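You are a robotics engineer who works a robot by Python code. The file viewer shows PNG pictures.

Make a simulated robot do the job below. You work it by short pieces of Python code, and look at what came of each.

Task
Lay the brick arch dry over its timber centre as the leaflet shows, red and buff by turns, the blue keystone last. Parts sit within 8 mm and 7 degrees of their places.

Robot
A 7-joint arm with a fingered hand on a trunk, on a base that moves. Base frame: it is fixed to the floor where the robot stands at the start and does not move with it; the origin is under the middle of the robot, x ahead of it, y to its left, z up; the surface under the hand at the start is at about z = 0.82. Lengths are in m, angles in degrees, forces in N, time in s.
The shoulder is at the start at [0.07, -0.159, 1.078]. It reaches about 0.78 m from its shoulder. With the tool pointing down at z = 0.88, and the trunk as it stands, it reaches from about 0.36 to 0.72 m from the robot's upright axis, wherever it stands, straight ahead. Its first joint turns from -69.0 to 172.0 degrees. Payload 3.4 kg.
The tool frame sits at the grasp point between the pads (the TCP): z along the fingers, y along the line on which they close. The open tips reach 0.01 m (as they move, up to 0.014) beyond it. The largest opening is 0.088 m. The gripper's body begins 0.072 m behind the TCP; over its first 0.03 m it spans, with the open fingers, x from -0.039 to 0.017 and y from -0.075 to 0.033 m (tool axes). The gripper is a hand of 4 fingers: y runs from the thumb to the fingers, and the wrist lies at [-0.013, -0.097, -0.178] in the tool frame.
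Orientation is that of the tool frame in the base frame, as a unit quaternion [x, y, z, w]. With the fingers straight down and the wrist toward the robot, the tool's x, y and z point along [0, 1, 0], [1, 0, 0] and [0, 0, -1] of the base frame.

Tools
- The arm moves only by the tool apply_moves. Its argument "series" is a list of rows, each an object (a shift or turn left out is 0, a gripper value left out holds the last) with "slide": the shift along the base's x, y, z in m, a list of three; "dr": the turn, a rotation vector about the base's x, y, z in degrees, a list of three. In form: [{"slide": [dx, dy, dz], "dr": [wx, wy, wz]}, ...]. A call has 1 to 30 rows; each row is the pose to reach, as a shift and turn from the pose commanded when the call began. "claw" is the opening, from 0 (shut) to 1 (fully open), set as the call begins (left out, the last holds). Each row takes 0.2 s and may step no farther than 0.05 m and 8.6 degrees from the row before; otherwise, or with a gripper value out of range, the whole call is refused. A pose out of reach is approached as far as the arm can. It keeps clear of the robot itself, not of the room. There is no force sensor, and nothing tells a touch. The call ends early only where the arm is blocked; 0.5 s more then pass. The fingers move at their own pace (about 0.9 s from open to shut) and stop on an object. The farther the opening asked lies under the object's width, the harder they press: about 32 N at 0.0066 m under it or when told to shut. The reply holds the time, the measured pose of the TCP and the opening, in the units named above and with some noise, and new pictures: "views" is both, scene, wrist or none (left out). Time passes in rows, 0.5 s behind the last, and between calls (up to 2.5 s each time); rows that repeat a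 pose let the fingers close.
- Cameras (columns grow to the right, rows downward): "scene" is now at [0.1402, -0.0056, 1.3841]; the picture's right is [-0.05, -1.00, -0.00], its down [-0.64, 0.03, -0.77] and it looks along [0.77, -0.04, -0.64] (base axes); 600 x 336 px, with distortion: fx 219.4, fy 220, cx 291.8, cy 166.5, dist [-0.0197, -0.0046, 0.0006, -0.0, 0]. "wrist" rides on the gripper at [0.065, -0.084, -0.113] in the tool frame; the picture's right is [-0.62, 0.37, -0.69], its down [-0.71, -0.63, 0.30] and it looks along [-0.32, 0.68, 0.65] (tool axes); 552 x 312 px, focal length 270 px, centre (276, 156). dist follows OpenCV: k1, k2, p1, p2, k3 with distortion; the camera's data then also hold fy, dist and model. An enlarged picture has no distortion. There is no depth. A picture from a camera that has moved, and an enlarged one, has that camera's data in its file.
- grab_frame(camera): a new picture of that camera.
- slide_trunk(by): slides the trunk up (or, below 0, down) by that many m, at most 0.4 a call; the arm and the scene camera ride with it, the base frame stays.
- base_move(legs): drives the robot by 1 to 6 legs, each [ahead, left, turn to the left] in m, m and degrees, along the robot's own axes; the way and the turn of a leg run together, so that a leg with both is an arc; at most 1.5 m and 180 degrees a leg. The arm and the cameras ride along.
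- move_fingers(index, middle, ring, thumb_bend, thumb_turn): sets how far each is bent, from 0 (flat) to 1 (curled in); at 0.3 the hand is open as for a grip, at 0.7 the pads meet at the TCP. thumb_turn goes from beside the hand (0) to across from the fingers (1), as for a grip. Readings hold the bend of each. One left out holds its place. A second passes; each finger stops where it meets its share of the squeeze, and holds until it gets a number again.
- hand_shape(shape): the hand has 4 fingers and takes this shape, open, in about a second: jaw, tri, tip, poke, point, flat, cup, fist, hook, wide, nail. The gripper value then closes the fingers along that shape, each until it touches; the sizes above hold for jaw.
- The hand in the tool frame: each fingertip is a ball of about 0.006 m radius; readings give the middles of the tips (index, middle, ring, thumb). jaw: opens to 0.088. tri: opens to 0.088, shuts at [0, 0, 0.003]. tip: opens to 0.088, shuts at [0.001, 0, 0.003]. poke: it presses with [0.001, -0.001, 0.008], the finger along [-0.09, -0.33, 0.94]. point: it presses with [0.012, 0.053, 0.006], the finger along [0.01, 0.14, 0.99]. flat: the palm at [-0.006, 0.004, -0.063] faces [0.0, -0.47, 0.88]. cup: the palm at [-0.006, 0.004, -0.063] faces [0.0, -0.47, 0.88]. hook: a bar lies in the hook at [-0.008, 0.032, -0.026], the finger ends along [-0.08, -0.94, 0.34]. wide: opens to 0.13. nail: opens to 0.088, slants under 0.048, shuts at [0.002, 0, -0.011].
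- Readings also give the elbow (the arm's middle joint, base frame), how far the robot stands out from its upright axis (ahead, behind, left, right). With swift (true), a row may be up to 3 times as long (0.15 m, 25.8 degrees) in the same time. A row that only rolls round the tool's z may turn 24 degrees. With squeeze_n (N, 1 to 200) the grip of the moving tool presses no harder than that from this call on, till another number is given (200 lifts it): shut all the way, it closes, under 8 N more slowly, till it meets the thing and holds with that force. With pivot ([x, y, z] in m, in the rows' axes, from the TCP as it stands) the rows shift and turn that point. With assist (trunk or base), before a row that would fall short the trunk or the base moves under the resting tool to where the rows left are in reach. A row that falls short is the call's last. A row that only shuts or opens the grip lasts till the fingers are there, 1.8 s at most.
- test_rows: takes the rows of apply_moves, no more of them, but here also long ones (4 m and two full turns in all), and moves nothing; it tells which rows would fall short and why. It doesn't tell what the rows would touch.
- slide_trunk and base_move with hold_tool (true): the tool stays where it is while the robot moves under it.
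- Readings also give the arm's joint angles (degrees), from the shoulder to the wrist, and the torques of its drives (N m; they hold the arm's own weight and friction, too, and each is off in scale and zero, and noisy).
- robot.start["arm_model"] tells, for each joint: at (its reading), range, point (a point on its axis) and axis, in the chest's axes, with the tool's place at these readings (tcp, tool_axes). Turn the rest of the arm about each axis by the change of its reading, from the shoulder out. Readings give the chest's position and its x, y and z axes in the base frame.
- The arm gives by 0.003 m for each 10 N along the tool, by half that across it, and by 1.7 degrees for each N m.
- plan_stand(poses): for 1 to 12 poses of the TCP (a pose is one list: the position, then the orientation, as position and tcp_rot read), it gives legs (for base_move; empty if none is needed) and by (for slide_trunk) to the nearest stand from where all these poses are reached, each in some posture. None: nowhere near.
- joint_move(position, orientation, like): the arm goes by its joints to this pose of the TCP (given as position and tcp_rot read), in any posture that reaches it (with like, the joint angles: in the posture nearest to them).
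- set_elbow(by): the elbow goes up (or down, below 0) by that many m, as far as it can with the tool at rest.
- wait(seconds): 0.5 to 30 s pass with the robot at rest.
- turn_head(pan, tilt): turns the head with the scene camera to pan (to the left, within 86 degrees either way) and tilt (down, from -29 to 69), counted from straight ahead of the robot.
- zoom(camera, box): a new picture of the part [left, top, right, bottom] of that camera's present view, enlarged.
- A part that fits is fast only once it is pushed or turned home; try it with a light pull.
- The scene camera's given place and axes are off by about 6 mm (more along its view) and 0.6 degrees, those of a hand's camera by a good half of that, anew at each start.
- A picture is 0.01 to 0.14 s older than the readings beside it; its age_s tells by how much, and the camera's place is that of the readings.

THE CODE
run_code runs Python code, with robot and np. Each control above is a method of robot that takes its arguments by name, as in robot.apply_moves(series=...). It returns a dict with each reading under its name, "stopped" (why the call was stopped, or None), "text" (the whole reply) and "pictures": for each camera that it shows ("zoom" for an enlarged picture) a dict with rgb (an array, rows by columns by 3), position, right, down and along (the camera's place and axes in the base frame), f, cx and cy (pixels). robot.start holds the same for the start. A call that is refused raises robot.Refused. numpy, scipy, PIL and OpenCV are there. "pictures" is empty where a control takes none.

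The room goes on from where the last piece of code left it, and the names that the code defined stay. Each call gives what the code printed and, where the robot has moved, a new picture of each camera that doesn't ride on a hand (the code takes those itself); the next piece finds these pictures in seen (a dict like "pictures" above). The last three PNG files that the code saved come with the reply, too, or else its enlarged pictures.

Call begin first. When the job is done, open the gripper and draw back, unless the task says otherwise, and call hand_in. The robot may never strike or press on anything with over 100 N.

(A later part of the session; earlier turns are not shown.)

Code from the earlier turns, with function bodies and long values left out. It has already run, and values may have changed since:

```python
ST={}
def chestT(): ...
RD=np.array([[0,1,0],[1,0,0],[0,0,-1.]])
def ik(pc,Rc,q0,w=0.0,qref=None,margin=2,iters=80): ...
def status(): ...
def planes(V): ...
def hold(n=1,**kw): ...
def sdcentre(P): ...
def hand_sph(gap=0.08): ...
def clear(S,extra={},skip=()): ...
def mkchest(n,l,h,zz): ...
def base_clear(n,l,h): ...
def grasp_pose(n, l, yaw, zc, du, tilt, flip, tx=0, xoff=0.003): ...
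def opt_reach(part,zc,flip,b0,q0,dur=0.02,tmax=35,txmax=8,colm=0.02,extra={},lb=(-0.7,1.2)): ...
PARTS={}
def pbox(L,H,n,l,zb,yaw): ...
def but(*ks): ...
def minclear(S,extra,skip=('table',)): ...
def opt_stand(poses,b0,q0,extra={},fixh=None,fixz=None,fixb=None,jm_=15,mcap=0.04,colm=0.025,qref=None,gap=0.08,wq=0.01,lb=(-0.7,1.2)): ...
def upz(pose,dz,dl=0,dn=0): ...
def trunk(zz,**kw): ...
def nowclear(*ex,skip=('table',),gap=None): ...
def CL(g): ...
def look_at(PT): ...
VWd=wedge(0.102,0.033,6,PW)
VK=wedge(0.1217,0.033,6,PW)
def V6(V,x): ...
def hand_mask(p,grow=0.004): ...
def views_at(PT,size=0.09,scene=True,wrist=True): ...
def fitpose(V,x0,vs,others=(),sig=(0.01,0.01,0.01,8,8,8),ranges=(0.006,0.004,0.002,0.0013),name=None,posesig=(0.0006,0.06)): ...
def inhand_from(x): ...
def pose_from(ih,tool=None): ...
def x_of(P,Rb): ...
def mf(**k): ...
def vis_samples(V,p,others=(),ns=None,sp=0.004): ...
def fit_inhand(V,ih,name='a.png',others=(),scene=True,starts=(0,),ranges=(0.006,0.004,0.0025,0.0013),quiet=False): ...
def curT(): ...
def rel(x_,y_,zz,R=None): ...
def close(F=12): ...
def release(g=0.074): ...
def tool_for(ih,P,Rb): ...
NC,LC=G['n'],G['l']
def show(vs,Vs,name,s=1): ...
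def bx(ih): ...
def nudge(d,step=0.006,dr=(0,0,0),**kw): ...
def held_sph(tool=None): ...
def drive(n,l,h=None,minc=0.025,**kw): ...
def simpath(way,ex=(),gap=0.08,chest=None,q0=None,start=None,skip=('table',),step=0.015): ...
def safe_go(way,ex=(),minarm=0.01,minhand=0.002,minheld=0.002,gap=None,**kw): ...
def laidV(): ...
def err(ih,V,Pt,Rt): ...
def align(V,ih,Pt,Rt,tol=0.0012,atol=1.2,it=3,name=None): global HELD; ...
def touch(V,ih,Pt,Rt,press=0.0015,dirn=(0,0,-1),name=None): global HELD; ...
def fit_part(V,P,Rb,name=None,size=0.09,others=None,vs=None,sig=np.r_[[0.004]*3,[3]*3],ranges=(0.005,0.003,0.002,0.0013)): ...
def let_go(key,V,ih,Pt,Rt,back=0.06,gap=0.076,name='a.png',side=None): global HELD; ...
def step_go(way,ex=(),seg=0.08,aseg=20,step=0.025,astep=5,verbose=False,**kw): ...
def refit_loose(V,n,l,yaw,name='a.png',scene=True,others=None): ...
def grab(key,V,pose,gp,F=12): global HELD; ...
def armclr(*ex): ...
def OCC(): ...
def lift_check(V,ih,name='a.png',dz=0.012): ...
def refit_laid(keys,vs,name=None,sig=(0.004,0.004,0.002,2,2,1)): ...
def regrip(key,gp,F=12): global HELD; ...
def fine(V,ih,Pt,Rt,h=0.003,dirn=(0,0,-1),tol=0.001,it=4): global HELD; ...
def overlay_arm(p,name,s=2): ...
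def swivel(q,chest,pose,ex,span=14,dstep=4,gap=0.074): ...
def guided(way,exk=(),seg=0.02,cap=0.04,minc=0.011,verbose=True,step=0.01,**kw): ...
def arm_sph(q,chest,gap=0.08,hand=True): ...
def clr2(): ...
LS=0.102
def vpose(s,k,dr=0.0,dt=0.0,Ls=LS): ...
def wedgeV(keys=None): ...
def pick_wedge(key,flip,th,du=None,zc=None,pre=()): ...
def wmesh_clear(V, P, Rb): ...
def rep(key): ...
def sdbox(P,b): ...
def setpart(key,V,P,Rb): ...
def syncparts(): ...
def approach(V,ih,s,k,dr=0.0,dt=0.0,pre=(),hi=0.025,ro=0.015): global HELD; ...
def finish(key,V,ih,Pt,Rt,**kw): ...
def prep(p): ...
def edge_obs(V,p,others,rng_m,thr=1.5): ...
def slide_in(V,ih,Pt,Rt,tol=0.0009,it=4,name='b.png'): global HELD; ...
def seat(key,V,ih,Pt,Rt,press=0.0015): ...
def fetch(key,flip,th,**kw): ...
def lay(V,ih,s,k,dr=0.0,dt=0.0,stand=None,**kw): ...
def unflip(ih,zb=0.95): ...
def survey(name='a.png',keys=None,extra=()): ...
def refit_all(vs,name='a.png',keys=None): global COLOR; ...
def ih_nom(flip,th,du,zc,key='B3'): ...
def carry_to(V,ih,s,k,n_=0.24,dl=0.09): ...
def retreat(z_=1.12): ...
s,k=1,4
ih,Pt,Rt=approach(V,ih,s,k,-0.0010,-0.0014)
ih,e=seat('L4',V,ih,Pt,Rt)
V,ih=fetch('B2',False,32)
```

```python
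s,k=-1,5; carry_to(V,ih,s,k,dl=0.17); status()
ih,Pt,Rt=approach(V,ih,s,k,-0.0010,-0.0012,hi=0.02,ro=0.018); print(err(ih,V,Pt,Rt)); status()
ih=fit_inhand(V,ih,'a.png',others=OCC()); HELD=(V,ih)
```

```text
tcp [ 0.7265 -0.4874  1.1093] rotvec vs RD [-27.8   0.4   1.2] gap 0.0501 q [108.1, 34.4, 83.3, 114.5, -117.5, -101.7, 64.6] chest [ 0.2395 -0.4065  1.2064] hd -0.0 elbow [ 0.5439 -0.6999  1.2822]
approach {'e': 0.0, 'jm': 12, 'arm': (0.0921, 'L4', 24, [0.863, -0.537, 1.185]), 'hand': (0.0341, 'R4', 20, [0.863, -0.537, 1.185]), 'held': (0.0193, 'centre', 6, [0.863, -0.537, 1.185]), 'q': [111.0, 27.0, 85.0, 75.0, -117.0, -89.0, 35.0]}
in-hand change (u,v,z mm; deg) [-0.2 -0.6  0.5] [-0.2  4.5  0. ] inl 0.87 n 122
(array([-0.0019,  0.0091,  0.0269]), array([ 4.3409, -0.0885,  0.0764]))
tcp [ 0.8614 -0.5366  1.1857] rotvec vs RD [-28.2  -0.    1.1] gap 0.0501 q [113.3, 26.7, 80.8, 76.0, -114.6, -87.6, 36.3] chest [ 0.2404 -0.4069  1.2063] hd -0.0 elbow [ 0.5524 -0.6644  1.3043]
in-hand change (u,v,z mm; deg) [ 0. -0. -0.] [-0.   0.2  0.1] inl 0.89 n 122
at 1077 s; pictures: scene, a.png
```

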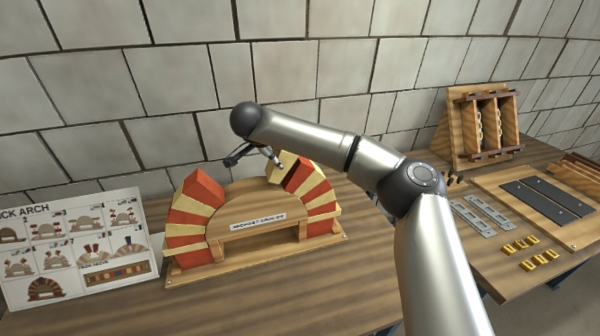

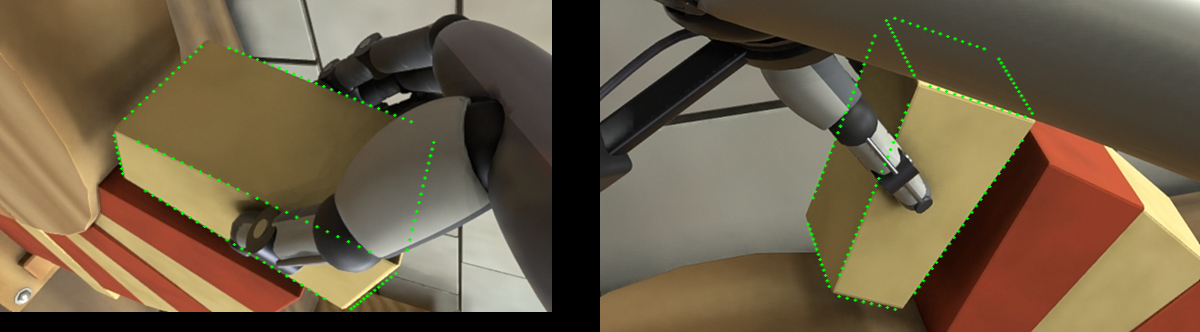

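```python
ih,e=seat('R5',V,ih,Pt,Rt)
assert np.abs(Rt.T@e).max()<0.003
finish('R5',V,ih,Pt,Rt,side=0.05*Rt[:,0]*0.6+0.05*-curT()[1][:,2]*0.5); status()
```

```text
align [-0.3 -0.3  0.1] [-1.6  0.7 -0.2] inl 0.84 n 119
 align [ 0.3  0.1 -1.9] [-0.9 -0.5  0.1] inl 0.92 n 115
 touch [-1.6  0.9  0.1] [-1.1 -0.5 -0.6] dtq [-1.7  0.7 -0.5  0.2 -0.1 -0.4 -0. ] inl 0.80 n 118
 slide [ 1.5 -0.8  0.4] [-0.3 -0.2 -1. ] inl 0.97 n 94
 slide [ 1.  -0.9  0.7] [-0.2 -0.1 -0.8] inl 0.77 n 105
 slide [ 1.3 -0.4  0.5] [-0.3  0.3 -0.7] inl 0.86 n 110
 slide [ 1.1 -0.7  1. ] [-0.2  0.4 -0.5] inl 0.74 n 116
 local (u,v,w) [ 1.1 -0.7  1. ]
R5 laid: err mm [ 1.  -0.3 -0.1] deg [ 0.1  0.4 -0.5] inl 0.89 n 195
R5 n,radial,tangential mm [ 1.  -1.1 -1.4] deg [ 0.1  0.4 -0.5]
tcp [ 0.865  -0.5471  1.2031] rotvec vs RD [-31.1  -0.7   0.9] gap 0.0771 q [115.7, 25.9, 79.1, 73.8, -114.6, -87.7, 33.3] chest [ 0.2389 -0.4065  1.2057] hd -0.0 elbow [ 0.5478 -0.6591  1.3141]
at 1085 s; pictures: scene, b.png, a.png
```

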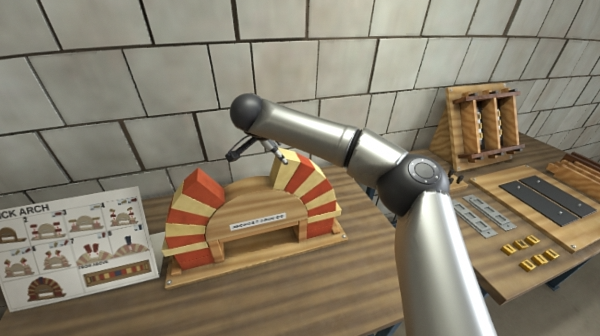

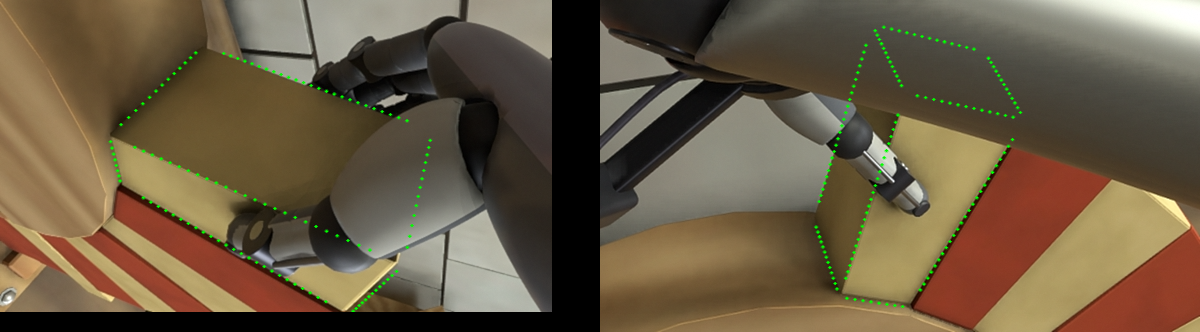

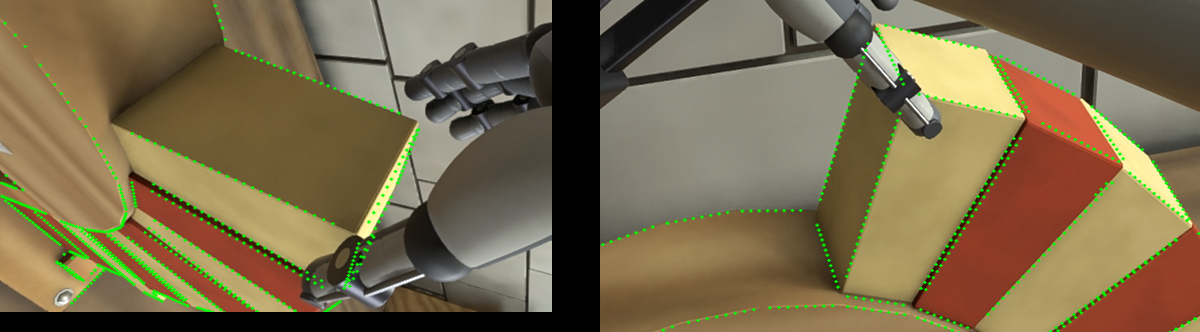

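```python
p,R=curT(); print(safe_go([(p+[0,0.012,0.025],R)],step=0.015))
retreat(); status(); drive(0.19,chestT()[0][1],0)
V,ih=fetch('F2',True,32,du=0.005); status()
```

```text
{'e': 0.0, 'jm': 26, 'arm': (0.0724, 'R5', 23, [0.865, -0.541, 1.216]), 'hand': (0.0097, 'R5', 24, [0.865, -0.541, 1.216]), 'held': (1,), 'q': [117.0, 23.0, 80.0, 69.0, -113.0, -89.0, 31.0]}
tcp [ 0.7219 -0.5516  1.1185] rotvec vs RD [ 0.3  0.4 -0.2] gap 0.0771 q [112.7, 62.4, 82.3, 121.5, -106.5, -76.4, 61.8] chest [ 0.2388 -0.4064  1.2077] hd -0.0 elbow [ 0.452  -0.7979  1.2648]
hover (0.1134, 'L1', 20, [0.588, -0.179, 0.969]) (0.085, 'F1', 20, [0.588, -0.179, 0.899]) [71.1, 35.5, 93.3, 72.3, -57.5, -94.5, -156.7]
refit d [-0.0005 -0.0003 -0.0004 -0.0553] inl 0.99 n 196
at grip (0.1112, 'board', 24, [0.587, -0.147, 0.849]) (0.0478, 'F1', 20, [0.587, -0.147, 0.849]) [ 0.0022  0.001  -0.0009]
closed 0.0514 [[0.0051, 0.0307, 0.0022], [-0.009, 0.0312, 0.003], [-0.0228, 0.032, -0.0001], [-0.0004, -0.0322, 0.0033]]
in-hand change (u,v,z mm; deg) [ 0.1  1.  -2.7] [-0.9 -1.8 -1. ] inl 0.94 n 107
lifted [ 0.5883 -0.1383  0.8301 -1.1035  1.9629 -0.9493] 0.0512
turned {'e': 0.0001, 'jm': 14, 'arm': (0.1096, 'L0', 20, [0.595, -0.147, 0.93]), 'hand': (0.0451, 'F1', 20, [0.591, -0.147, 0.874]), 'held': (0.0075, 'F1', 11, [0.591, -0.147, 0.874]), 'q': [79.0, 36.0, 95.0, 105.0, -145.0, -101.0, 51.0]}
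in-hand change (u,v,z mm; deg) [1.  1.4 0.4] [ 0.7 -3.1  0.6] inl 0.96 n 120
tcp [ 0.6759 -0.2391  0.9977] rotvec vs RD [-33.9   1.2   1.3] gap 0.0496 q [83.3, 36.0, 88.9, 105.4, -142.4, -99.3, 54.1] chest [ 0.1434 -0.1142  1.205 ] hd -0.1 elbow [ 0.4523 -0.4127  1.1769]
at 1115 s; pictures: scene, c.png, a.png
```

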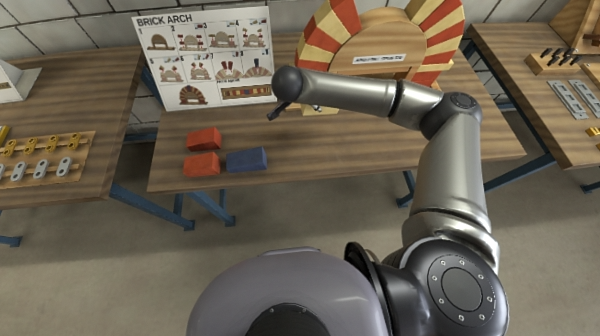

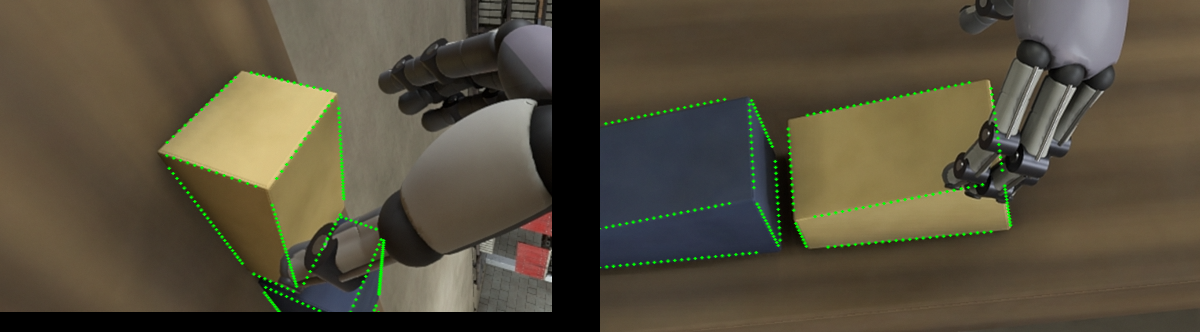

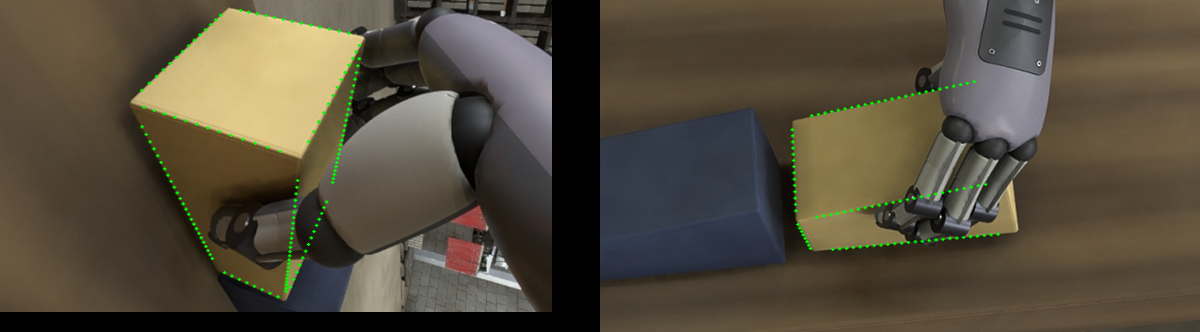

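```python
s,k=1,5; carry_to(V,ih,s,k,dl=0.09); status()
ih,Pt,Rt=approach(V,ih,s,k,-0.0012,-0.0018,hi=0.018,ro=0.018); print(err(ih,V,Pt,Rt)); status()
ih=fit_inhand(V,ih,'a.png',others=OCC()); HELD=(V,ih)
```

```text
tcp [ 0.7257 -0.4012  1.1074] rotvec vs RD [23.9  0.2  0.2] gap 0.0497 q [82.6, 71.5, 109.7, 121.4, -101.7, -62.2, 60.1] chest [ 0.2388 -0.2686  1.2092] hd -0.3 elbow [ 0.4224 -0.6826  1.2029]
approach {'e': 0.0, 'jm': 24, 'arm': (0.0882, 'R5', 22, [0.863, -0.384, 1.185]), 'hand': (0.0359, 'L4', 12, [0.863, -0.384, 1.185]), 'held': (0.0188, 'L4', 0, [0.863, -0.384, 1.185]), 'q': [93.0, 43.0, 111.0, 78.0, -98.0, -70.0, 42.0]}
in-hand change (u,v,z mm; deg) [-0.8  0.5  0.5] [0.9 1.5 0.1] inl 0.79 n 154
(array([-0.0032, -0.0053,  0.0245]), array([-1.4405,  0.3261,  0.5645]))
tcp [ 0.8603 -0.3822  1.1852] rotvec vs RD [23.4  0.1  0.2] gap 0.0497 q [92.1, 43.7, 111.5, 80.2, -98.4, -70.3, 43.5] chest [ 0.24   -0.2664  1.2136] hd -0.3 elbow [ 0.5304 -0.6011  1.2335]
in-hand change (u,v,z mm; deg) [-0.1  0.  -0.1] [ 0.2 -0.   0. ] inl 0.78 n 152
at 1124 s; pictures: scene, a.png
```

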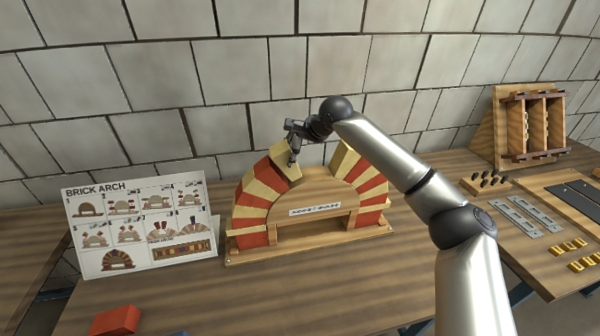

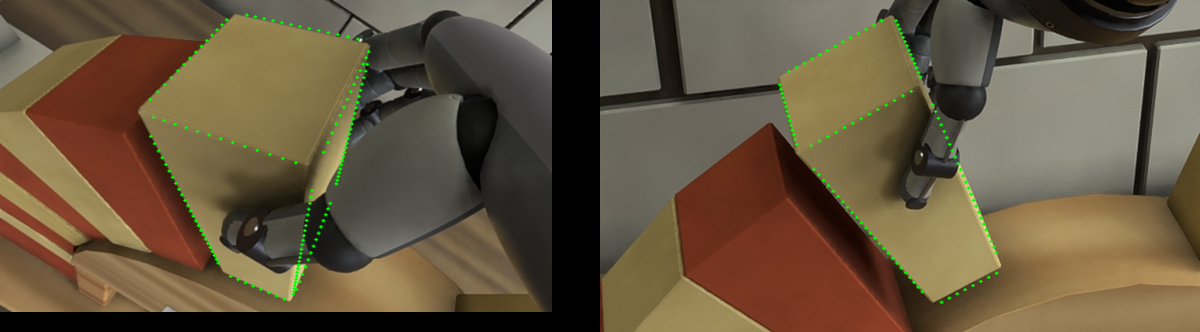

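```python
ih,e=seat('L5',V,ih,Pt,Rt); status()
```

```text
align [ 0.7 -0.7 -1.7] [-1.4 -0.  -0.1] inl 0.85 n 141
 touch [0.1 0.3 2.1] [0.  0.5 0.3] dtq [ 0.3 -1.7 -0.9  1.6  0.1 -0.   0.1] inl 0.81 n 149
 slide [ 3.2 -0.1  0.4] [0.1 0.4 0.5] inl 0.79 n 149
 slide [ 0.2 -0.6  0.4] [-0.3 -0.1  0.1] inl 0.93 n 129
 local (u,v,w) [ 0.2 -0.6  0.4]
tcp [ 0.8633 -0.3776  1.162 ] rotvec vs RD [24.7 -0.3  0. ] gap 0.0495 q [89.7, 44.5, 109.9, 81.7, -98.9, -66.0, 44.9] chest [ 0.2392 -0.2673  1.2145] hd -0.3 elbow [ 0.526  -0.6013  1.224 ]
at 1128 s; pictures: scene, b.png
```

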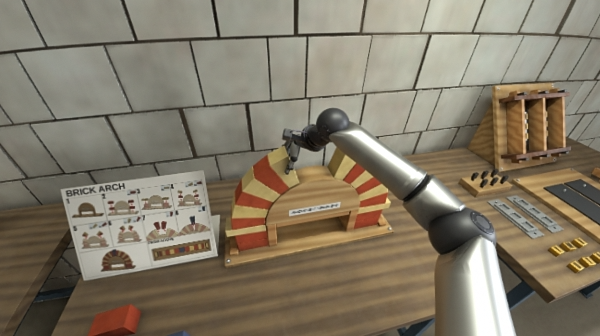

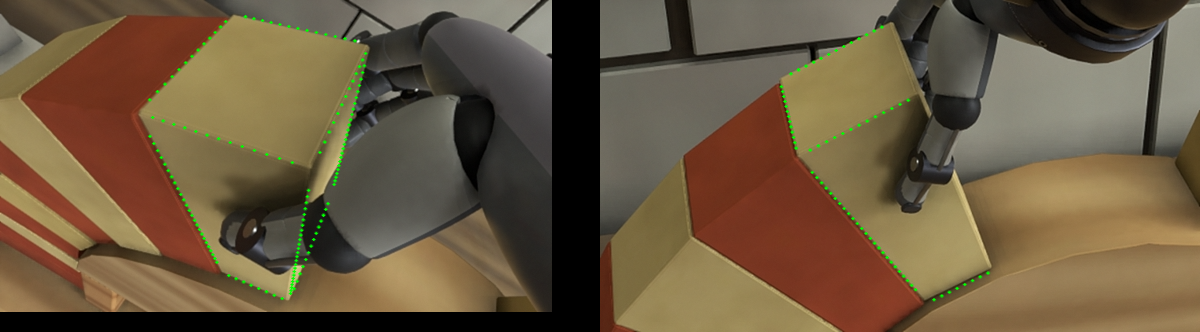

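```python
finish('L5',V,ih,Pt,Rt,side=0.035*Rt[:,0]-0.035*curT()[1][:,2]); status()
retreat(); status()
```

```text
L5 laid: err mm [ 0.9 -0.4  0.5] deg [-0.2  0.3 -0.2] inl 0.83 n 189
L5 n,radial,tangential mm [ 0.9 -1.1 -1.1] deg [-0.2  0.3 -0.2]
tcp [ 0.8636 -0.3763  1.2199] rotvec vs RD [24.6 -0.1 -0. ] gap 0.0745 q [96.8, 40.8, 111.0, 75.4, -95.8, -72.6, 43.1] chest [ 0.2392 -0.2668  1.2127] hd -0.3 elbow [ 0.533  -0.591   1.2504]
Traceback (most recent call last):
  File "code150", line 2, in <module>
    retreat(); status()
    ~~~~~~~^^
  File "code142", line 9, in retreat
    safe_go([(p+[-0.03,0,0.012],R),([0.76,p[1],p[2]+0.012],R),([c[0]+0.48,p[1]*0.3+0.7*(c[1]-0.15),z_],RD)],step=0.03,minarm=0.015,minhand=0.008)
    ~~~~~~~^^^^^^^^^^^^^^^^^^^^^^^^^^^^^^^^^^^^^^^^^^^^^^^^^^^^^^^^^^^^^^^^^^^^^^^^^^^^^^^^^^^^^^^^^^^^^^^^^^^^^^^^^^^^^^^^^^^^^^^^^^^^^^^^^^^^^^
  File "code67", line 6, in safe_go
    if s['arm'][0]<minarm or s['hand'][0]<minhand or s['held'][0]<minheld: raise RuntimeError('tight %s'%s)
                                                                           ^^^^^^^^^^^^^^^^^^^^^^^^^^^^^^^^
RuntimeError: tight {'e': 0.0002, 'jm': 22, 'arm': (0.0765, 'L5', 23, [0.854, -0.376, 1.224]), 'hand': (0.0046, 'L5', 16, [0.854, -0.376, 1.224]), 'held': (1,), 'q': [94.0, 61.0, 103.0, 122.0, -112.0, -85.0, 61.0]}
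at 1131 s; pictures: scene, a.png
```

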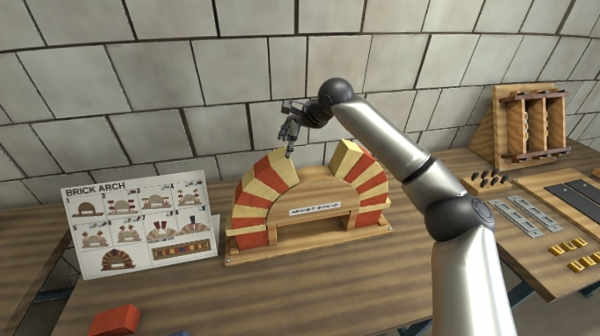

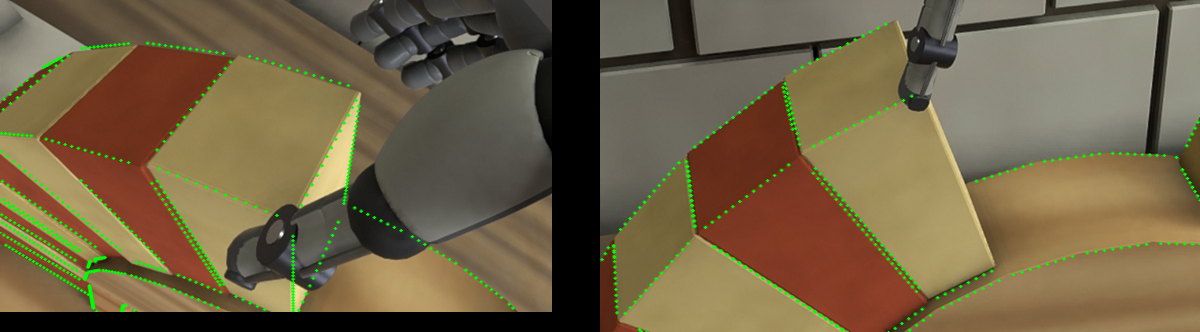

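```python
p,R=curT(); print(safe_go([(p+[0,-0.008,0.02],R)],step=0.015))
retreat(); status()
drive(0.19,LC,0); safe_go([rel(0.42,-0.42,1.12)]); vs=survey(); refit_all(vs)
```

```text
{'e': 0.0, 'jm': 35, 'arm': (0.0803, 'L5', 23, [0.864, -0.38, 1.23]), 'hand': (0.0138, 'L5', 16, [0.864, -0.38, 1.23]), 'held': (1,), 'q': [99.0, 40.0, 112.0, 72.0, -95.0, -75.0, 41.0]}
tcp [ 0.7203 -0.4069  1.1194] rotvec vs RD [ 0.1 -0.3 -0.1] gap 0.0745 q [94.1, 61.1, 102.7, 122.4, -112.1, -84.2, 60.5] chest [ 0.2396 -0.2669  1.2104] hd -0.3 elbow [ 0.4684 -0.6583  1.2275]
inl 0.95 n 1533
LP0 [ 0.0011  0.2096  0.8379  0.0433  0.1604 -0.1561]
LP1 [ 0.0008  0.21    0.8816  0.4756  0.0868 -0.4234]
RP0 [ 0.0006 -0.2101  0.8388 -0.1897  0.5477 -0.1547]
RP1 [ 0.0003 -0.2109  0.8825 -0.4412  0.436   0.2764]
LI [ 0.0017  0.2238  0.9245 -1.8151 -0.2646  0.6146]
RI [-0.0003 -0.2225  0.927   0.5256  0.4883  1.6743]
R0 n,rad,tan [-0.7 -0.2  0.3] [-0.4 -1.5 -0.3]
L0 n,rad,tan [ 0.9  2.2 -1.7] [ 0.4 -0.8 -0.7]
R1 n,rad,tan [-0.   0.1 -0.3] [ 0.2 -0.4 -0.1]
L1 n,rad,tan [ 1.5  0.2 -2.6] [ 0.1 -1.8 -0.9]
R2 n,rad,tan [-1.5 -1.  -0.3] [-0.4  0.2 -0.1]
L2 n,rad,tan [ 0.6 -1.2 -1.3] [ 0.1 -0.6  0.3]
R3 n,rad,tan [ 0.5 -0.9 -1.1] [-0.6 -0.3 -1.4]
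L3 n,rad,tan [ 1.2 -1.3 -2.8] [ 0.1 -0.9 -1.1]
R4 n,rad,tan [-0.7 -1.2 -1.3] [ 0.2  0.7 -0.1]
L4 n,rad,tan [ 0.9 -1.7 -2.4] [-0.1 -0.9 -1.3]
R5 n,rad,tan [ 1.6 -1.3 -1.5] [-0.1  0.1 -0.2]
L5 n,rad,tan [ 2.6 -1.3 -2.3] [-0.  -0.  -0.5]
at 1141 s; pictures: scene, a.png
```

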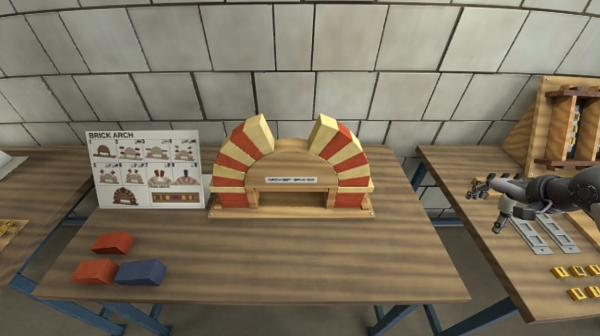

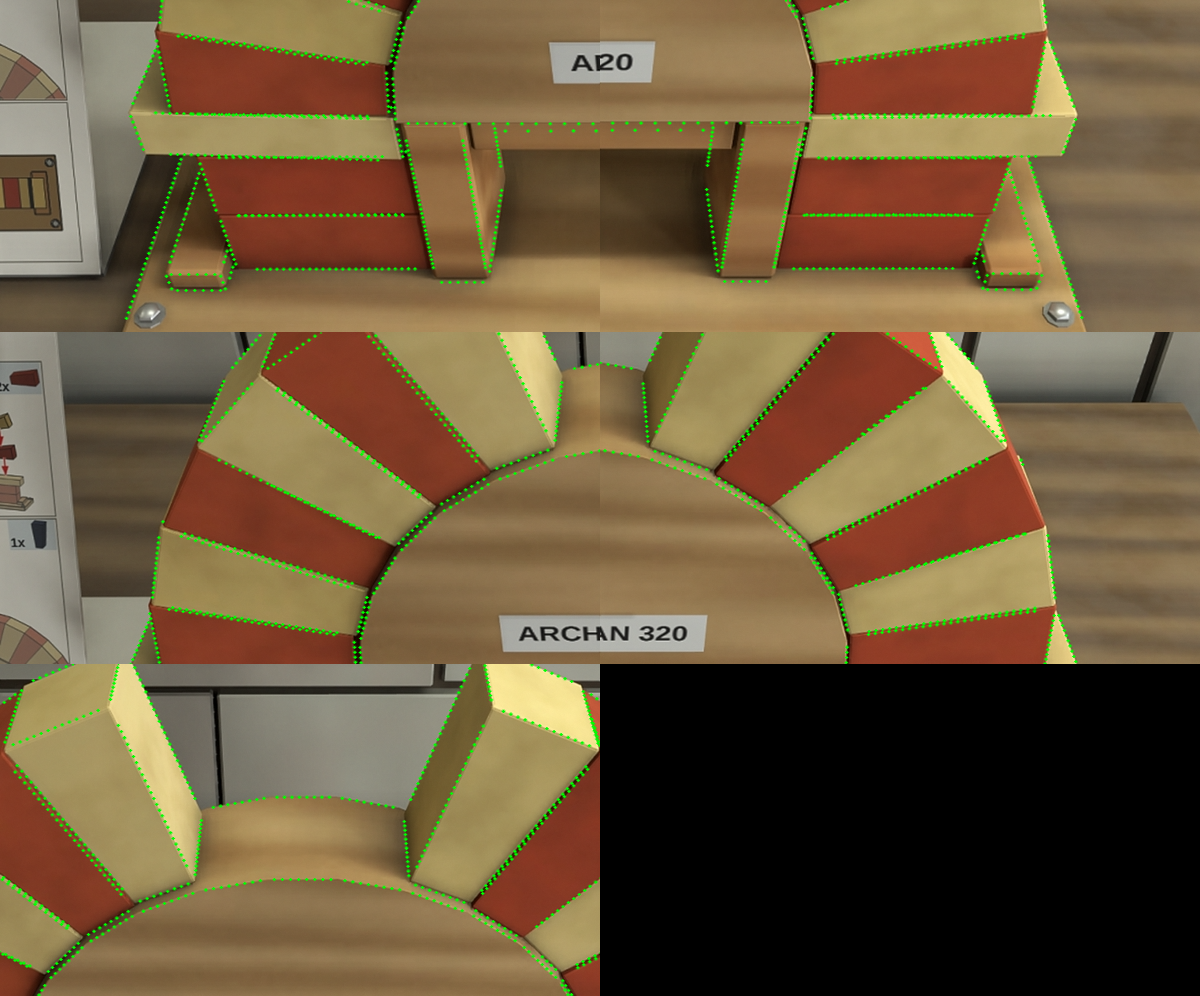

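```python
safe_go([rel(0.49,-0.15,1.12)]); status()
sv=dict(PARTS)
def handclr(s,k,flip,th,du,zc,Ls,Vm,gap=0.076):
    ihn=ih_nom(flip,th,du,zc); Pt,Rt=vpose(s,k,-0.0012,-0.002,Ls=Ls); t=tool_for(ihn,Pt,Rt)
    ch=mkchest(0.24,Pt[1]+(0.17 if s<0 else 0.09),0,1.21)
    q,e=ik(ch[1].T@(t[0]-ch[0]),ch[1].T@t[1],np.array([113,27,81,76,-115,-88,36.]))
    S=arm_sph(q,ch,gap); return round(e,4),q.round(0),minclear(S[:26],but(),('table',)),minclear(S[26:],but(),('table',))
for th in (35,40,45): print('R6',th,handclr(-1,6,False,th,0.008,0.029,LS,VWd))
P_,R_=vpose(-1,6,-0.0012,-0.002); PARTS['R6']=('poly',)+planes(VWd@R_.T+P_)
for th in (35,40,45): print('L6',th,handclr(1,6,True,th,0.008,0.029,LS,VWd))
P_,R_=vpose(1,6,-0.0012,-0.002); PARTS['L6']=('poly',)+planes(VWd@R_.T+P_)
for th in (40,45,50):
  for du in (0.008,0.016): print('K',th,du,handclr(-1,7,False,th,du,0.03,0.1217,VK))
del PARTS['R6'],PARTS['L6']
```

```text
tcp [ 0.6801 -0.6165  1.1166] rotvec vs RD [ 0.1  0.3 -0.3] gap 0.0745 q [95.9, 62.0, 98.4, 120.1, -112.0, -80.9, 58.8] chest [ 0.188  -0.4638  1.2179] hd -0.3 elbow [ 0.4108 -0.8579  1.241 ]
R6 35 (np.float64(0.0), array([ 112.,   25.,   77.,   77., -120.,  -90.,   37.]), (0.0401, 'L5', 25), (0.0138, 'R5', 20))
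R6 40 (np.float64(0.0), array([ 112.,   27.,   79.,   77., -118.,  -88.,   37.]), (0.044, 'L5', 24), (0.0129, 'R5', 20))
R6 45 (np.float64(0.0), array([ 112.,   29.,   81.,   78., -116.,  -86.,   38.]), (0.0447, 'L5', 24), (0.0121, 'R5', 20))
L6 35 (np.float64(0.0001), array([ 93.,  49., 104.,  80., -84., -57.,  43.]), (0.0147, 'R6', 23), (-0.0037, 'R6', 10))
L6 40 (np.float64(0.0), array([ 95.,  48., 103.,  80., -87., -60.,  44.]), (0.0195, 'R6', 23), (0.0021, 'R6', 10))
L6 45 (np.float64(0.0), array([ 98.,  46., 101.,  80., -90., -62.,  44.]), (0.0234, 'R6', 23), (0.008, 'R6', 10))
K 40 0.008 (np.float64(0.0001), array([ 114.,   21.,   74.,   75., -122.,  -93.,   34.]), (0.0344, 'L5', 23), (-0.0003, 'L6', 27))
K 40 0.016 (np.float64(0.0001), array([ 115.,   21.,   75.,   74., -121.,  -93.,   33.]), (0.0413, 'L5', 23), (0.0043, 'L6', 27))
K 45 0.008 (np.float64(0.0), array([ 114.,   23.,   77.,   75., -120.,  -91.,   35.]), (0.0372, 'L5', 23), (0.0009, 'L6', 27))
K 45 0.016 (np.float64(0.0), array([ 114.,   23.,   77.,   74., -119.,  -91.,   34.]), (0.0438, 'L5', 23), (0.0054, 'L6', 14))
K 50 0.008 (np.float64(0.0), array([ 113.,   25.,   79.,   75., -118.,  -90.,   36.]), (0.0424, 'L5', 23), (0.0022, 'L6', 27))
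K 50 0.016 (np.float64(0.0), array([ 114.,   25.,   79.,   75., -117.,  -90.,   35.]), (0.0485, 'L5', 23), (0.0054, 'L6', 14))
at 1143 s; pictures: scene
```

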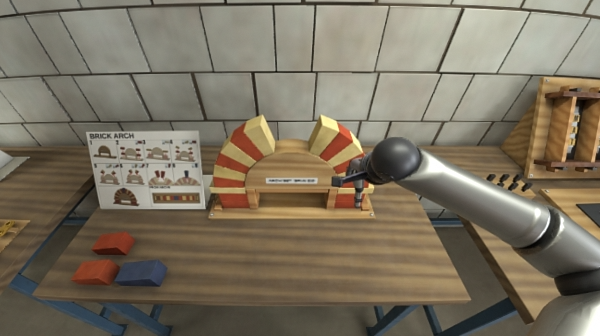

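```python
for th,du in ((38,0.008),(42,0.010)): print('L6 first',th,handclr(1,6,True,th,du,0.029,LS,VWd))
P_,R_=vpose(1,6,-0.0012,-0.002); PARTS['L6']=('poly',)+planes(VWd@R_.T+P_)
for th,du in ((38,0.008),(42,0.010),(45,0.012)): print('R6 second',th,handclr(-1,6,False,th,du,0.029,LS,VWd))
P_,R_=vpose(-1,6,-0.0012,-0.002); PARTS['R6']=('poly',)+planes(VWd@R_.T+P_)
for th,du,zc in ((50,0.016,0.03),(50,0.022,0.032),(55,0.022,0.032),(55,0.026,0.032)):
    for gap in (0.052,0.076): print('K',th,du,gap,handclr(-1,7,False,th,du,zc,0.1217,VK,gap)[2:])
del PARTS['R6'],PARTS['L6']
```

```text
L6 first 38 (np.float64(0.0), array([ 94.,  48., 103.,  80., -86., -59.,  43.]), (0.0347, 'R5', 23), (0.0181, 'L5', 12))
L6 first 42 (np.float64(0.0), array([ 96.,  47., 102.,  80., -89., -61.,  44.]), (0.0426, 'R5', 23), (0.0176, 'L5', 12))
R6 second 38 (np.float64(0.0), array([ 112.,   26.,   78.,   77., -119.,  -89.,   37.]), (0.0245, 'L6', 23), (0.0104, 'L6', 2))
R6 second 42 (np.float64(0.0), array([ 112.,   28.,   80.,   77., -117.,  -87.,   37.]), (0.0285, 'L6', 23), (0.0126, 'R5', 20))
R6 second 45 (np.float64(0.0), array([ 112.,   29.,   81.,   77., -115.,  -86.,   38.]), (0.0319, 'L6', 23), (0.0121, 'R5', 20))
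K 50 0.016 0.052 ((0.0485, 'L5', 23), (0.0021, 'L6', 26))
K 50 0.016 0.076 ((0.0485, 'L5', 23), (0.0054, 'L6', 14))
K 50 0.022 0.052 ((0.0532, 'L5', 23), (0.0031, 'L6', 13))
K 50 0.022 0.076 ((0.0532, 'L5', 23), (0.0056, 'L6', 14))
K 55 0.022 0.052 ((0.0582, 'L5', 23), (0.0036, 'L6', 13))
K 55 0.022 0.076 ((0.0582, 'L5', 23), (0.0065, 'L6', 14))
K 55 0.026 0.052 ((0.0613, 'L5', 23), (0.0041, 'L6', 13))
K 55 0.026 0.076 ((0.0613, 'L5', 23), (0.0086, 'L6', 14))
at 1143 s; pictures: none, as the robot has not moved
```

```python
V,ih=fetch('F0',True,38,du=0.007); status()
```

```text
hover (0.0746, 'F1', 24, [0.588, 0.084, 0.897]) (0.0254, 'B0', 24, [0.588, 0.084, 0.897]) [62.9, 37.7, 105.2, 70.4, -61.5, -99.2, -161.9]
refit d [-0.0002  0.0003 -0.001   0.1039] inl 0.83 n 200
at grip (0.046, 'F1', 23, [0.588, 0.121, 0.849]) (0.0159, 'B0', 25, [0.588, 0.113, 0.86]) [-0.0011  0.0013  0.0015]
closed 0.0505 [[0.0052, 0.0296, 0.0027], [-0.0097, 0.0306, 0.0029], [-0.0237, 0.0304, 0.0004], [0.0001, -0.0329, 0.0035]]
in-hand change (u,v,z mm; deg) [ 0.  -0.5 -3. ] [-1.1 -3.4 -0.6] inl 0.98 n 124
lifted [ 0.5883  0.131   0.8293 -0.46    3.5391 -1.2761] 0.0504
turned {'e': 0.0002, 'jm': 2, 'arm': (0.061, 'F1', 24, [0.589, 0.121, 0.877]), 'hand': (0.0248, 'B0', 25, [0.589, 0.121, 0.877]), 'held': (0.029, 'F1', 5, [0.589, 0.121, 0.877]), 'q': [66.0, 31.0, 108.0, 103.0, -162.0, -110.0, 37.0]}
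in-hand change (u,v,z mm; deg) [ 0.3 -0.3 -2.4] [ 0.7 -5.2  0.4] inl 0.91 n 82
tcp [0.6782 0.0346 1.0013] rotvec vs RD [-41.7   1.2   1.1] gap 0.0504 q [78.8, 33.1, 93.5, 103.2, -150.1, -106.1, 46.5] chest [0.1428 0.1668 1.2018] hd -0.4 elbow [ 0.4537 -0.1219  1.1541]
at 1171 s; pictures: scene, c.png, a.png
```

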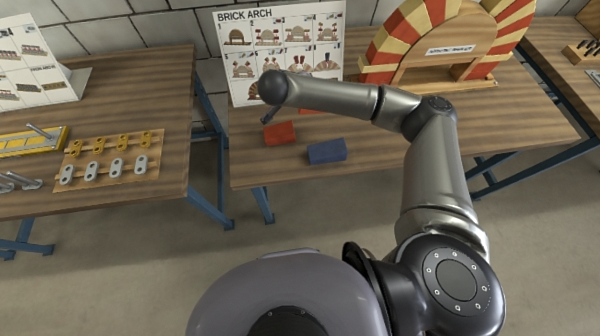

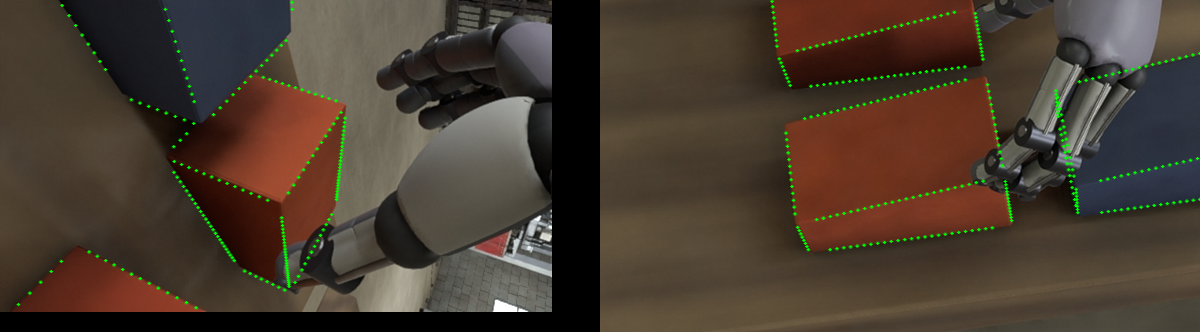

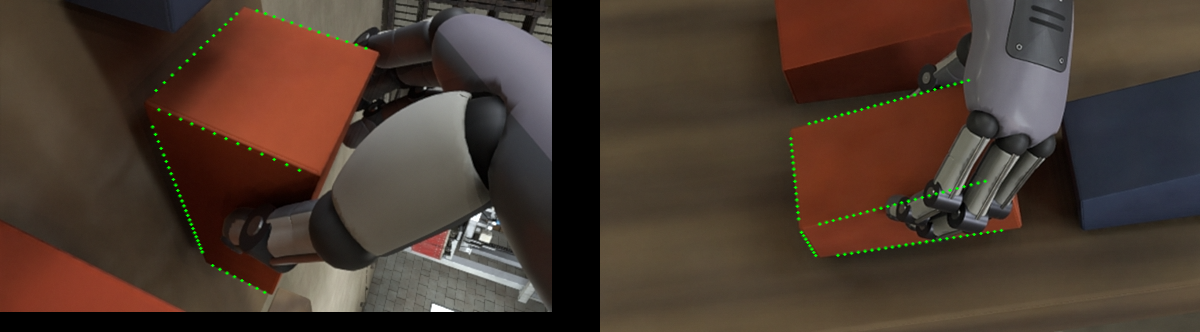

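```python
s,k=1,6; carry_to(V,ih,s,k,dl=0.09); status()
look_at(curT()[0]); ih=fit_inhand(V,ih,None,others=OCC(),starts=(0,-6,6)); HELD=(V,ih)
ih,Pt,Rt=approach(V,ih,s,k,-0.0013,-0.0018,hi=0.016,ro=0.02); print(err(ih,V,Pt,Rt)); status()
ih=fit_inhand(V,ih,'a.png',others=OCC()); HELD=(V,ih)
```

```text
tcp [ 0.7237 -0.4519  1.1211] rotvec vs RD [25.5 -0.   0. ] gap 0.0504 q [83.5, 72.2, 110.8, 120.0, -98.3, -61.8, 58.0] chest [ 0.2387 -0.3121  1.2077] hd -0.6 elbow [ 0.4153 -0.7266  1.2048]
in-hand change (u,v,z mm; deg) [-1.3 -0.1  1. ] [ 0.9  3.8 -0. ] inl 0.93 n 147
approach {'e': 0.0, 'jm': 25, 'arm': (0.053, 'R5', 23, [0.863, -0.435, 1.203]), 'hand': (0.0394, 'L5', 12, [0.863, -0.435, 1.203]), 'held': (0.017, 'L5', 0, [0.863, -0.435, 1.203]), 'q': [93.0, 44.0, 113.0, 77.0, -93.0, -69.0, 42.0]}
in-hand change (u,v,z mm; deg) [0.2 0.1 0.2] [-0.   1.5 -0. ] inl 0.82 n 147
(array([-0.0014, -0.0084,  0.0232]), array([-1.6651, -0.0381, -0.0667]))
tcp [ 0.8618 -0.434   1.2025] rotvec vs RD [28.7 -0.5 -0.1] gap 0.0503 q [93.4, 44.3, 112.2, 77.5, -93.5, -68.6, 42.3] chest [ 0.2398 -0.3106  1.2104] hd -0.6 elbow [ 0.5234 -0.6438  1.2338]
in-hand change (u,v,z mm; deg) [-0.   0.1  0.1] [-0.1  0.1 -0. ] inl 0.84 n 142
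at 1183 s; pictures: scene, a.png
```

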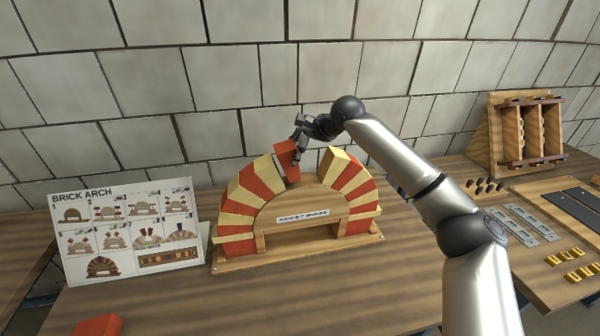

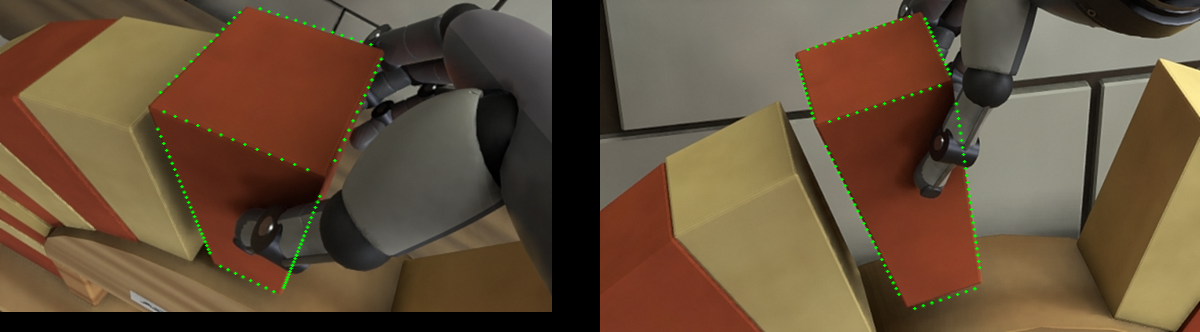

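```python
print(ST['fingertips']); ih,e=seat('L6',V,ih,Pt,Rt); status()
```

```text
[[0.0038, 0.0301, 0.0029], [-0.0091, 0.0309, 0.0031], [-0.023, 0.0264, 0.0003], [-0.0001, -0.0331, 0.0026]]
 align [ 1.4  0.1 -0.1] [-0.1  0.3  0.1] inl 0.94 n 143
 touch [-2.5  0.8  0.4] [ 0.1 -0.2  0.1] dtq [ 0.5 -1.8  0.1  0.9  0.3 -0.2  0. ] inl 0.84 n 147
 slide [-0.8 -0.2 -0.1] [-0.2 -0.7 -0.8] inl 0.65 n 127
 local (u,v,w) [-0.8 -0.2 -0.1]
tcp [ 0.863  -0.4266  1.1792] rotvec vs RD [30.6 -0.4 -0.2] gap 0.0503 q [92.0, 44.7, 110.6, 78.6, -92.7, -65.0, 43.7] chest [ 0.2388 -0.3106  1.2019] hd -0.6 elbow [ 0.5226 -0.6478  1.2199]
at 1187 s; pictures: scene, b.png
```

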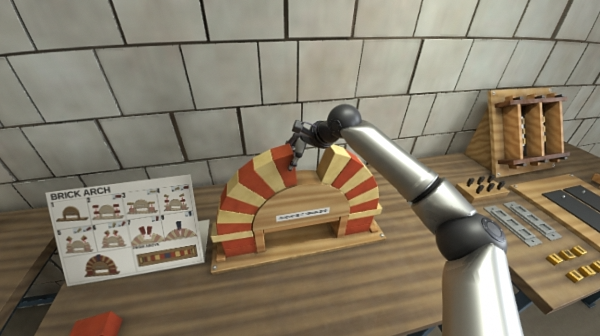

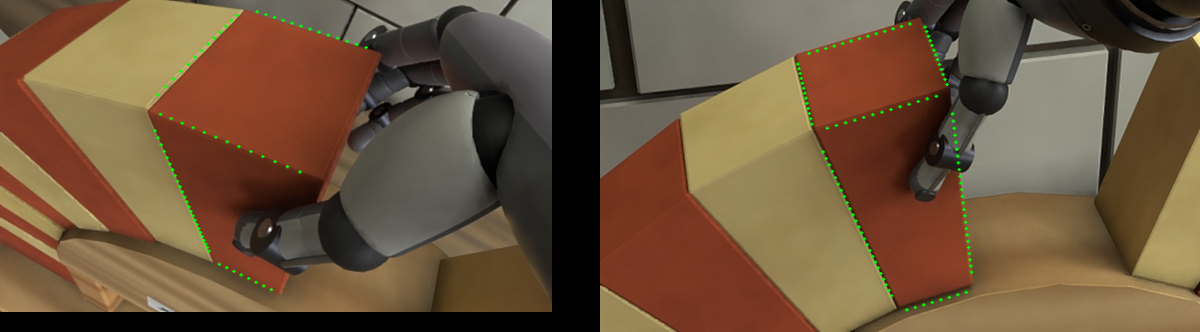

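```python
finish('L6',V,ih,Pt,Rt,side=0.02*Rt[:,0]-0.055*curT()[1][:,2]); status()
```

```text
L6 laid: err mm [0.8 0.8 0. ] deg [-0.1 -0.1 -0.3] inl 0.97 n 215
L6 n,radial,tangential mm [ 0.8 -1.3 -2.4] deg [-0.1 -0.1 -0.3]
tcp [ 0.8641 -0.4465  1.2451] rotvec vs RD [30.8 -0.3 -0.2] gap 0.0757 q [100.4, 41.6, 111.9, 68.5, -88.2, -73.0, 38.2] chest [ 0.2385 -0.3093  1.1974] hd -0.6 elbow [ 0.5248 -0.6385  1.2493]
at 1190 s; pictures: scene, a.png
```

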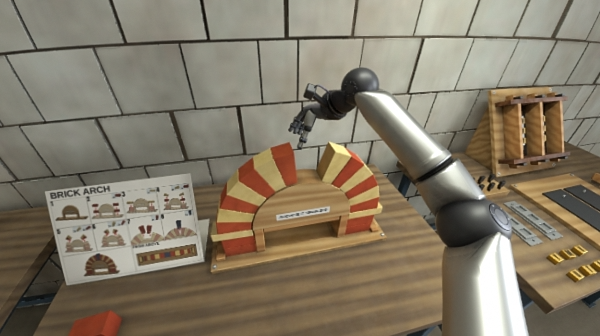

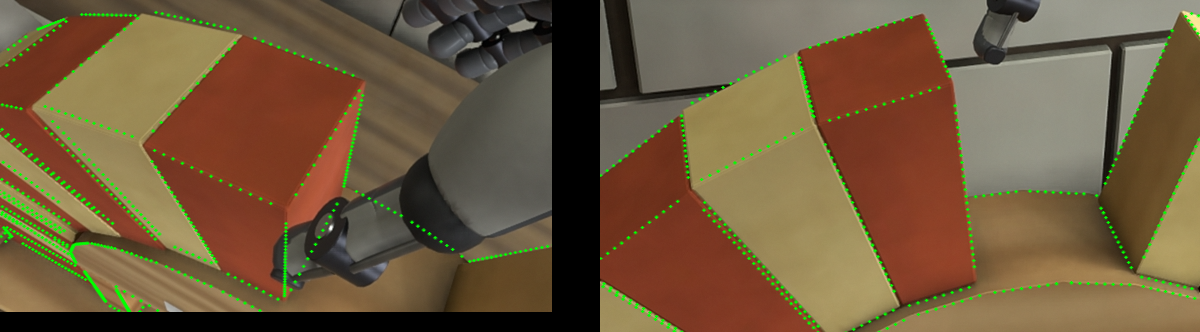

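```python
retreat(); status(); drive(0.19,chestT()[0][1],0)
V,ih=fetch('B0',False,40,du=0.008); status()
```

```text
tcp [ 0.7181 -0.4554  1.1195] rotvec vs RD [-0.1  0.1  0.2] gap 0.0757 q [97.5, 61.0, 101.5, 120.9, -109.3, -84.5, 58.6] chest [ 0.238  -0.3094  1.1975] hd -0.6 elbow [ 0.461  -0.6981  1.2228]
hover (0.0754, 'F1', 23, [0.683, 0.087, 0.901]) (0.0442, 'F1', 25, [0.683, 0.087, 0.901]) [61.3, 65.3, 94.1, 96.4, -87.0, -18.5, 33.0]
refit d [-0.0003  0.0007 -0.0006  0.0496] inl 0.97 n 225
at grip (0.0301, 'F1', 23, [0.683, 0.127, 0.855]) (0.0309, 'F1', 8, [0.683, 0.127, 0.855]) [ 0.0007 -0.0003  0.0002]
closed 0.0508 [[0.005, 0.0304, 0.0027], [-0.0084, 0.0307, 0.0045], [-0.0228, 0.0296, 0.0008], [0.0002, -0.0344, 0.0039]]
in-hand change (u,v,z mm; deg) [ 0.8 -0.6 -2.1] [-0.6 -2.6 -0.5] inl 0.99 n 137
lifted [ 0.6817  0.1317  0.8293 -0.3409  2.6357 -0.6785] 0.0508
in-hand change (u,v,z mm; deg) [ 0.4 -0.1  0.3] [ 0.2  1.6 -0.3] inl 0.99 n 141
tcp [0.6823 0.1468 1.0056] rotvec vs RD [12.7 -0.5  0.8] gap 0.0508 q [82.2, 55.5, 93.9, 112.3, -123.3, -60.5, 68.3] chest [0.1484 0.2338 1.2052] hd 0.3 elbow [ 0.4005 -0.1362  1.1832]
at 1211 s; pictures: scene, c.png, a.png
```

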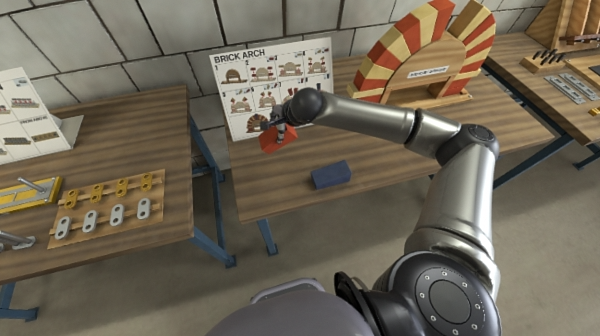

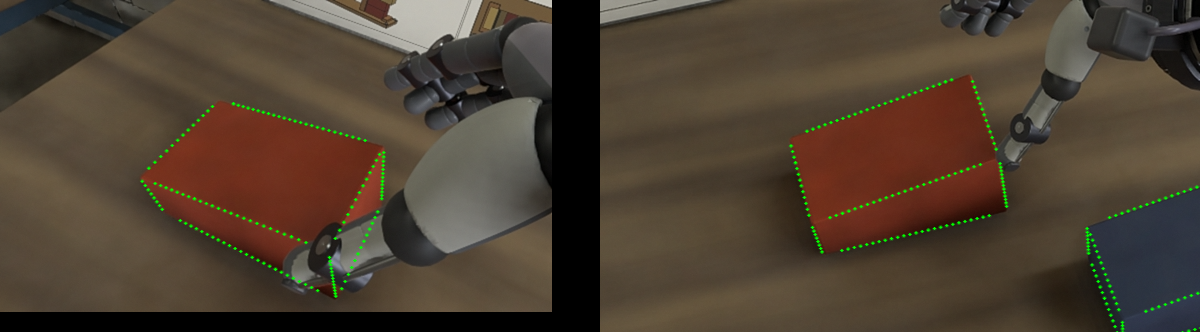

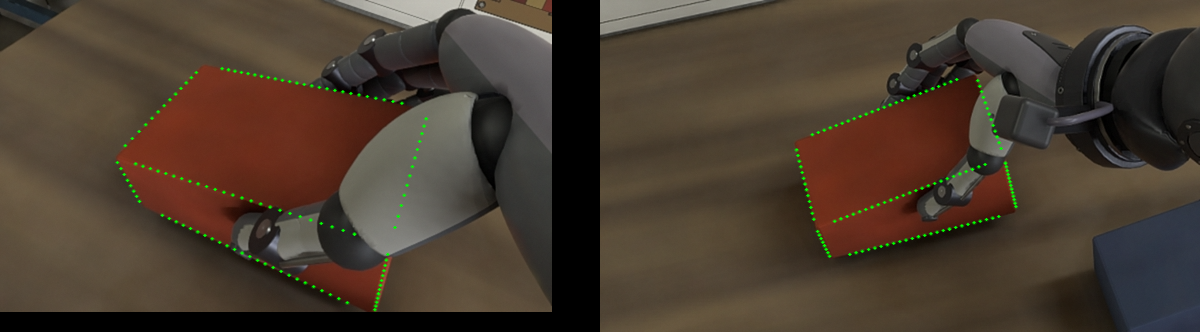

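```python
s,k=-1,6; carry_to(V,ih,s,k,n_=0.25,dl=0.15); status()
look_at(curT()[0]); ih=fit_inhand(V,ih,None,others=OCC(),starts=(0,-6,6)); HELD=(V,ih)
ih,Pt,Rt=approach(V,ih,s,k,-0.0013,-0.0016,hi=0.011,ro=0.035); print(err(ih,V,Pt,Rt)); status()
ih=fit_inhand(V,ih,'a.png',others=OCC()); HELD=(V,ih)
```

```text
tcp [ 0.7315 -0.4468  1.1   ] rotvec vs RD [-30.8   0.5   0.5] gap 0.0504 q [105.4, 32.6, 83.6, 114.0, -120.4, -105.2, 64.8] chest [ 0.2479 -0.3681  1.2091] hd 0.2 elbow [ 0.5599 -0.6493  1.2743]
in-hand change (u,v,z mm; deg) [-1.7 -0.3  1.2] [ 0.1  4.  -0.1] inl 0.92 n 121
approach {'e': 0.0, 'jm': 6, 'arm': (0.0543, 'L6', 24, [0.864, -0.499, 1.211]), 'hand': (0.025, 'R5', 20, [0.864, -0.499, 1.211]), 'held': (0.0114, 'R5', 24, [0.864, -0.499, 1.211]), 'q': [112.0, 24.0, 85.0, 74.0, -121.0, -95.0, 32.0]}
in-hand change (u,v,z mm; deg) [ 1.1 -0.4  0.6] [-0.9  3.1 -0. ] inl 0.86 n 113
(array([-0.0013,  0.0003,  0.0383]), array([ 3.2234,  0.3732, -0.7337]))
tcp [ 0.8634 -0.4991  1.2116] rotvec vs RD [-34.8   0.5   0.6] gap 0.0505 q [121.4, 22.6, 70.6, 74.4, -109.2, -87.4, 35.1] chest [ 0.2477 -0.3669  1.211 ] hd 0.2 elbow [ 0.5509 -0.6076  1.3432]
in-hand change (u,v,z mm; deg) [ 1.7 -0.   0.1] [-0.1  0.6  0.2] inl 0.88 n 112
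at 1224 s; pictures: scene, a.png
```

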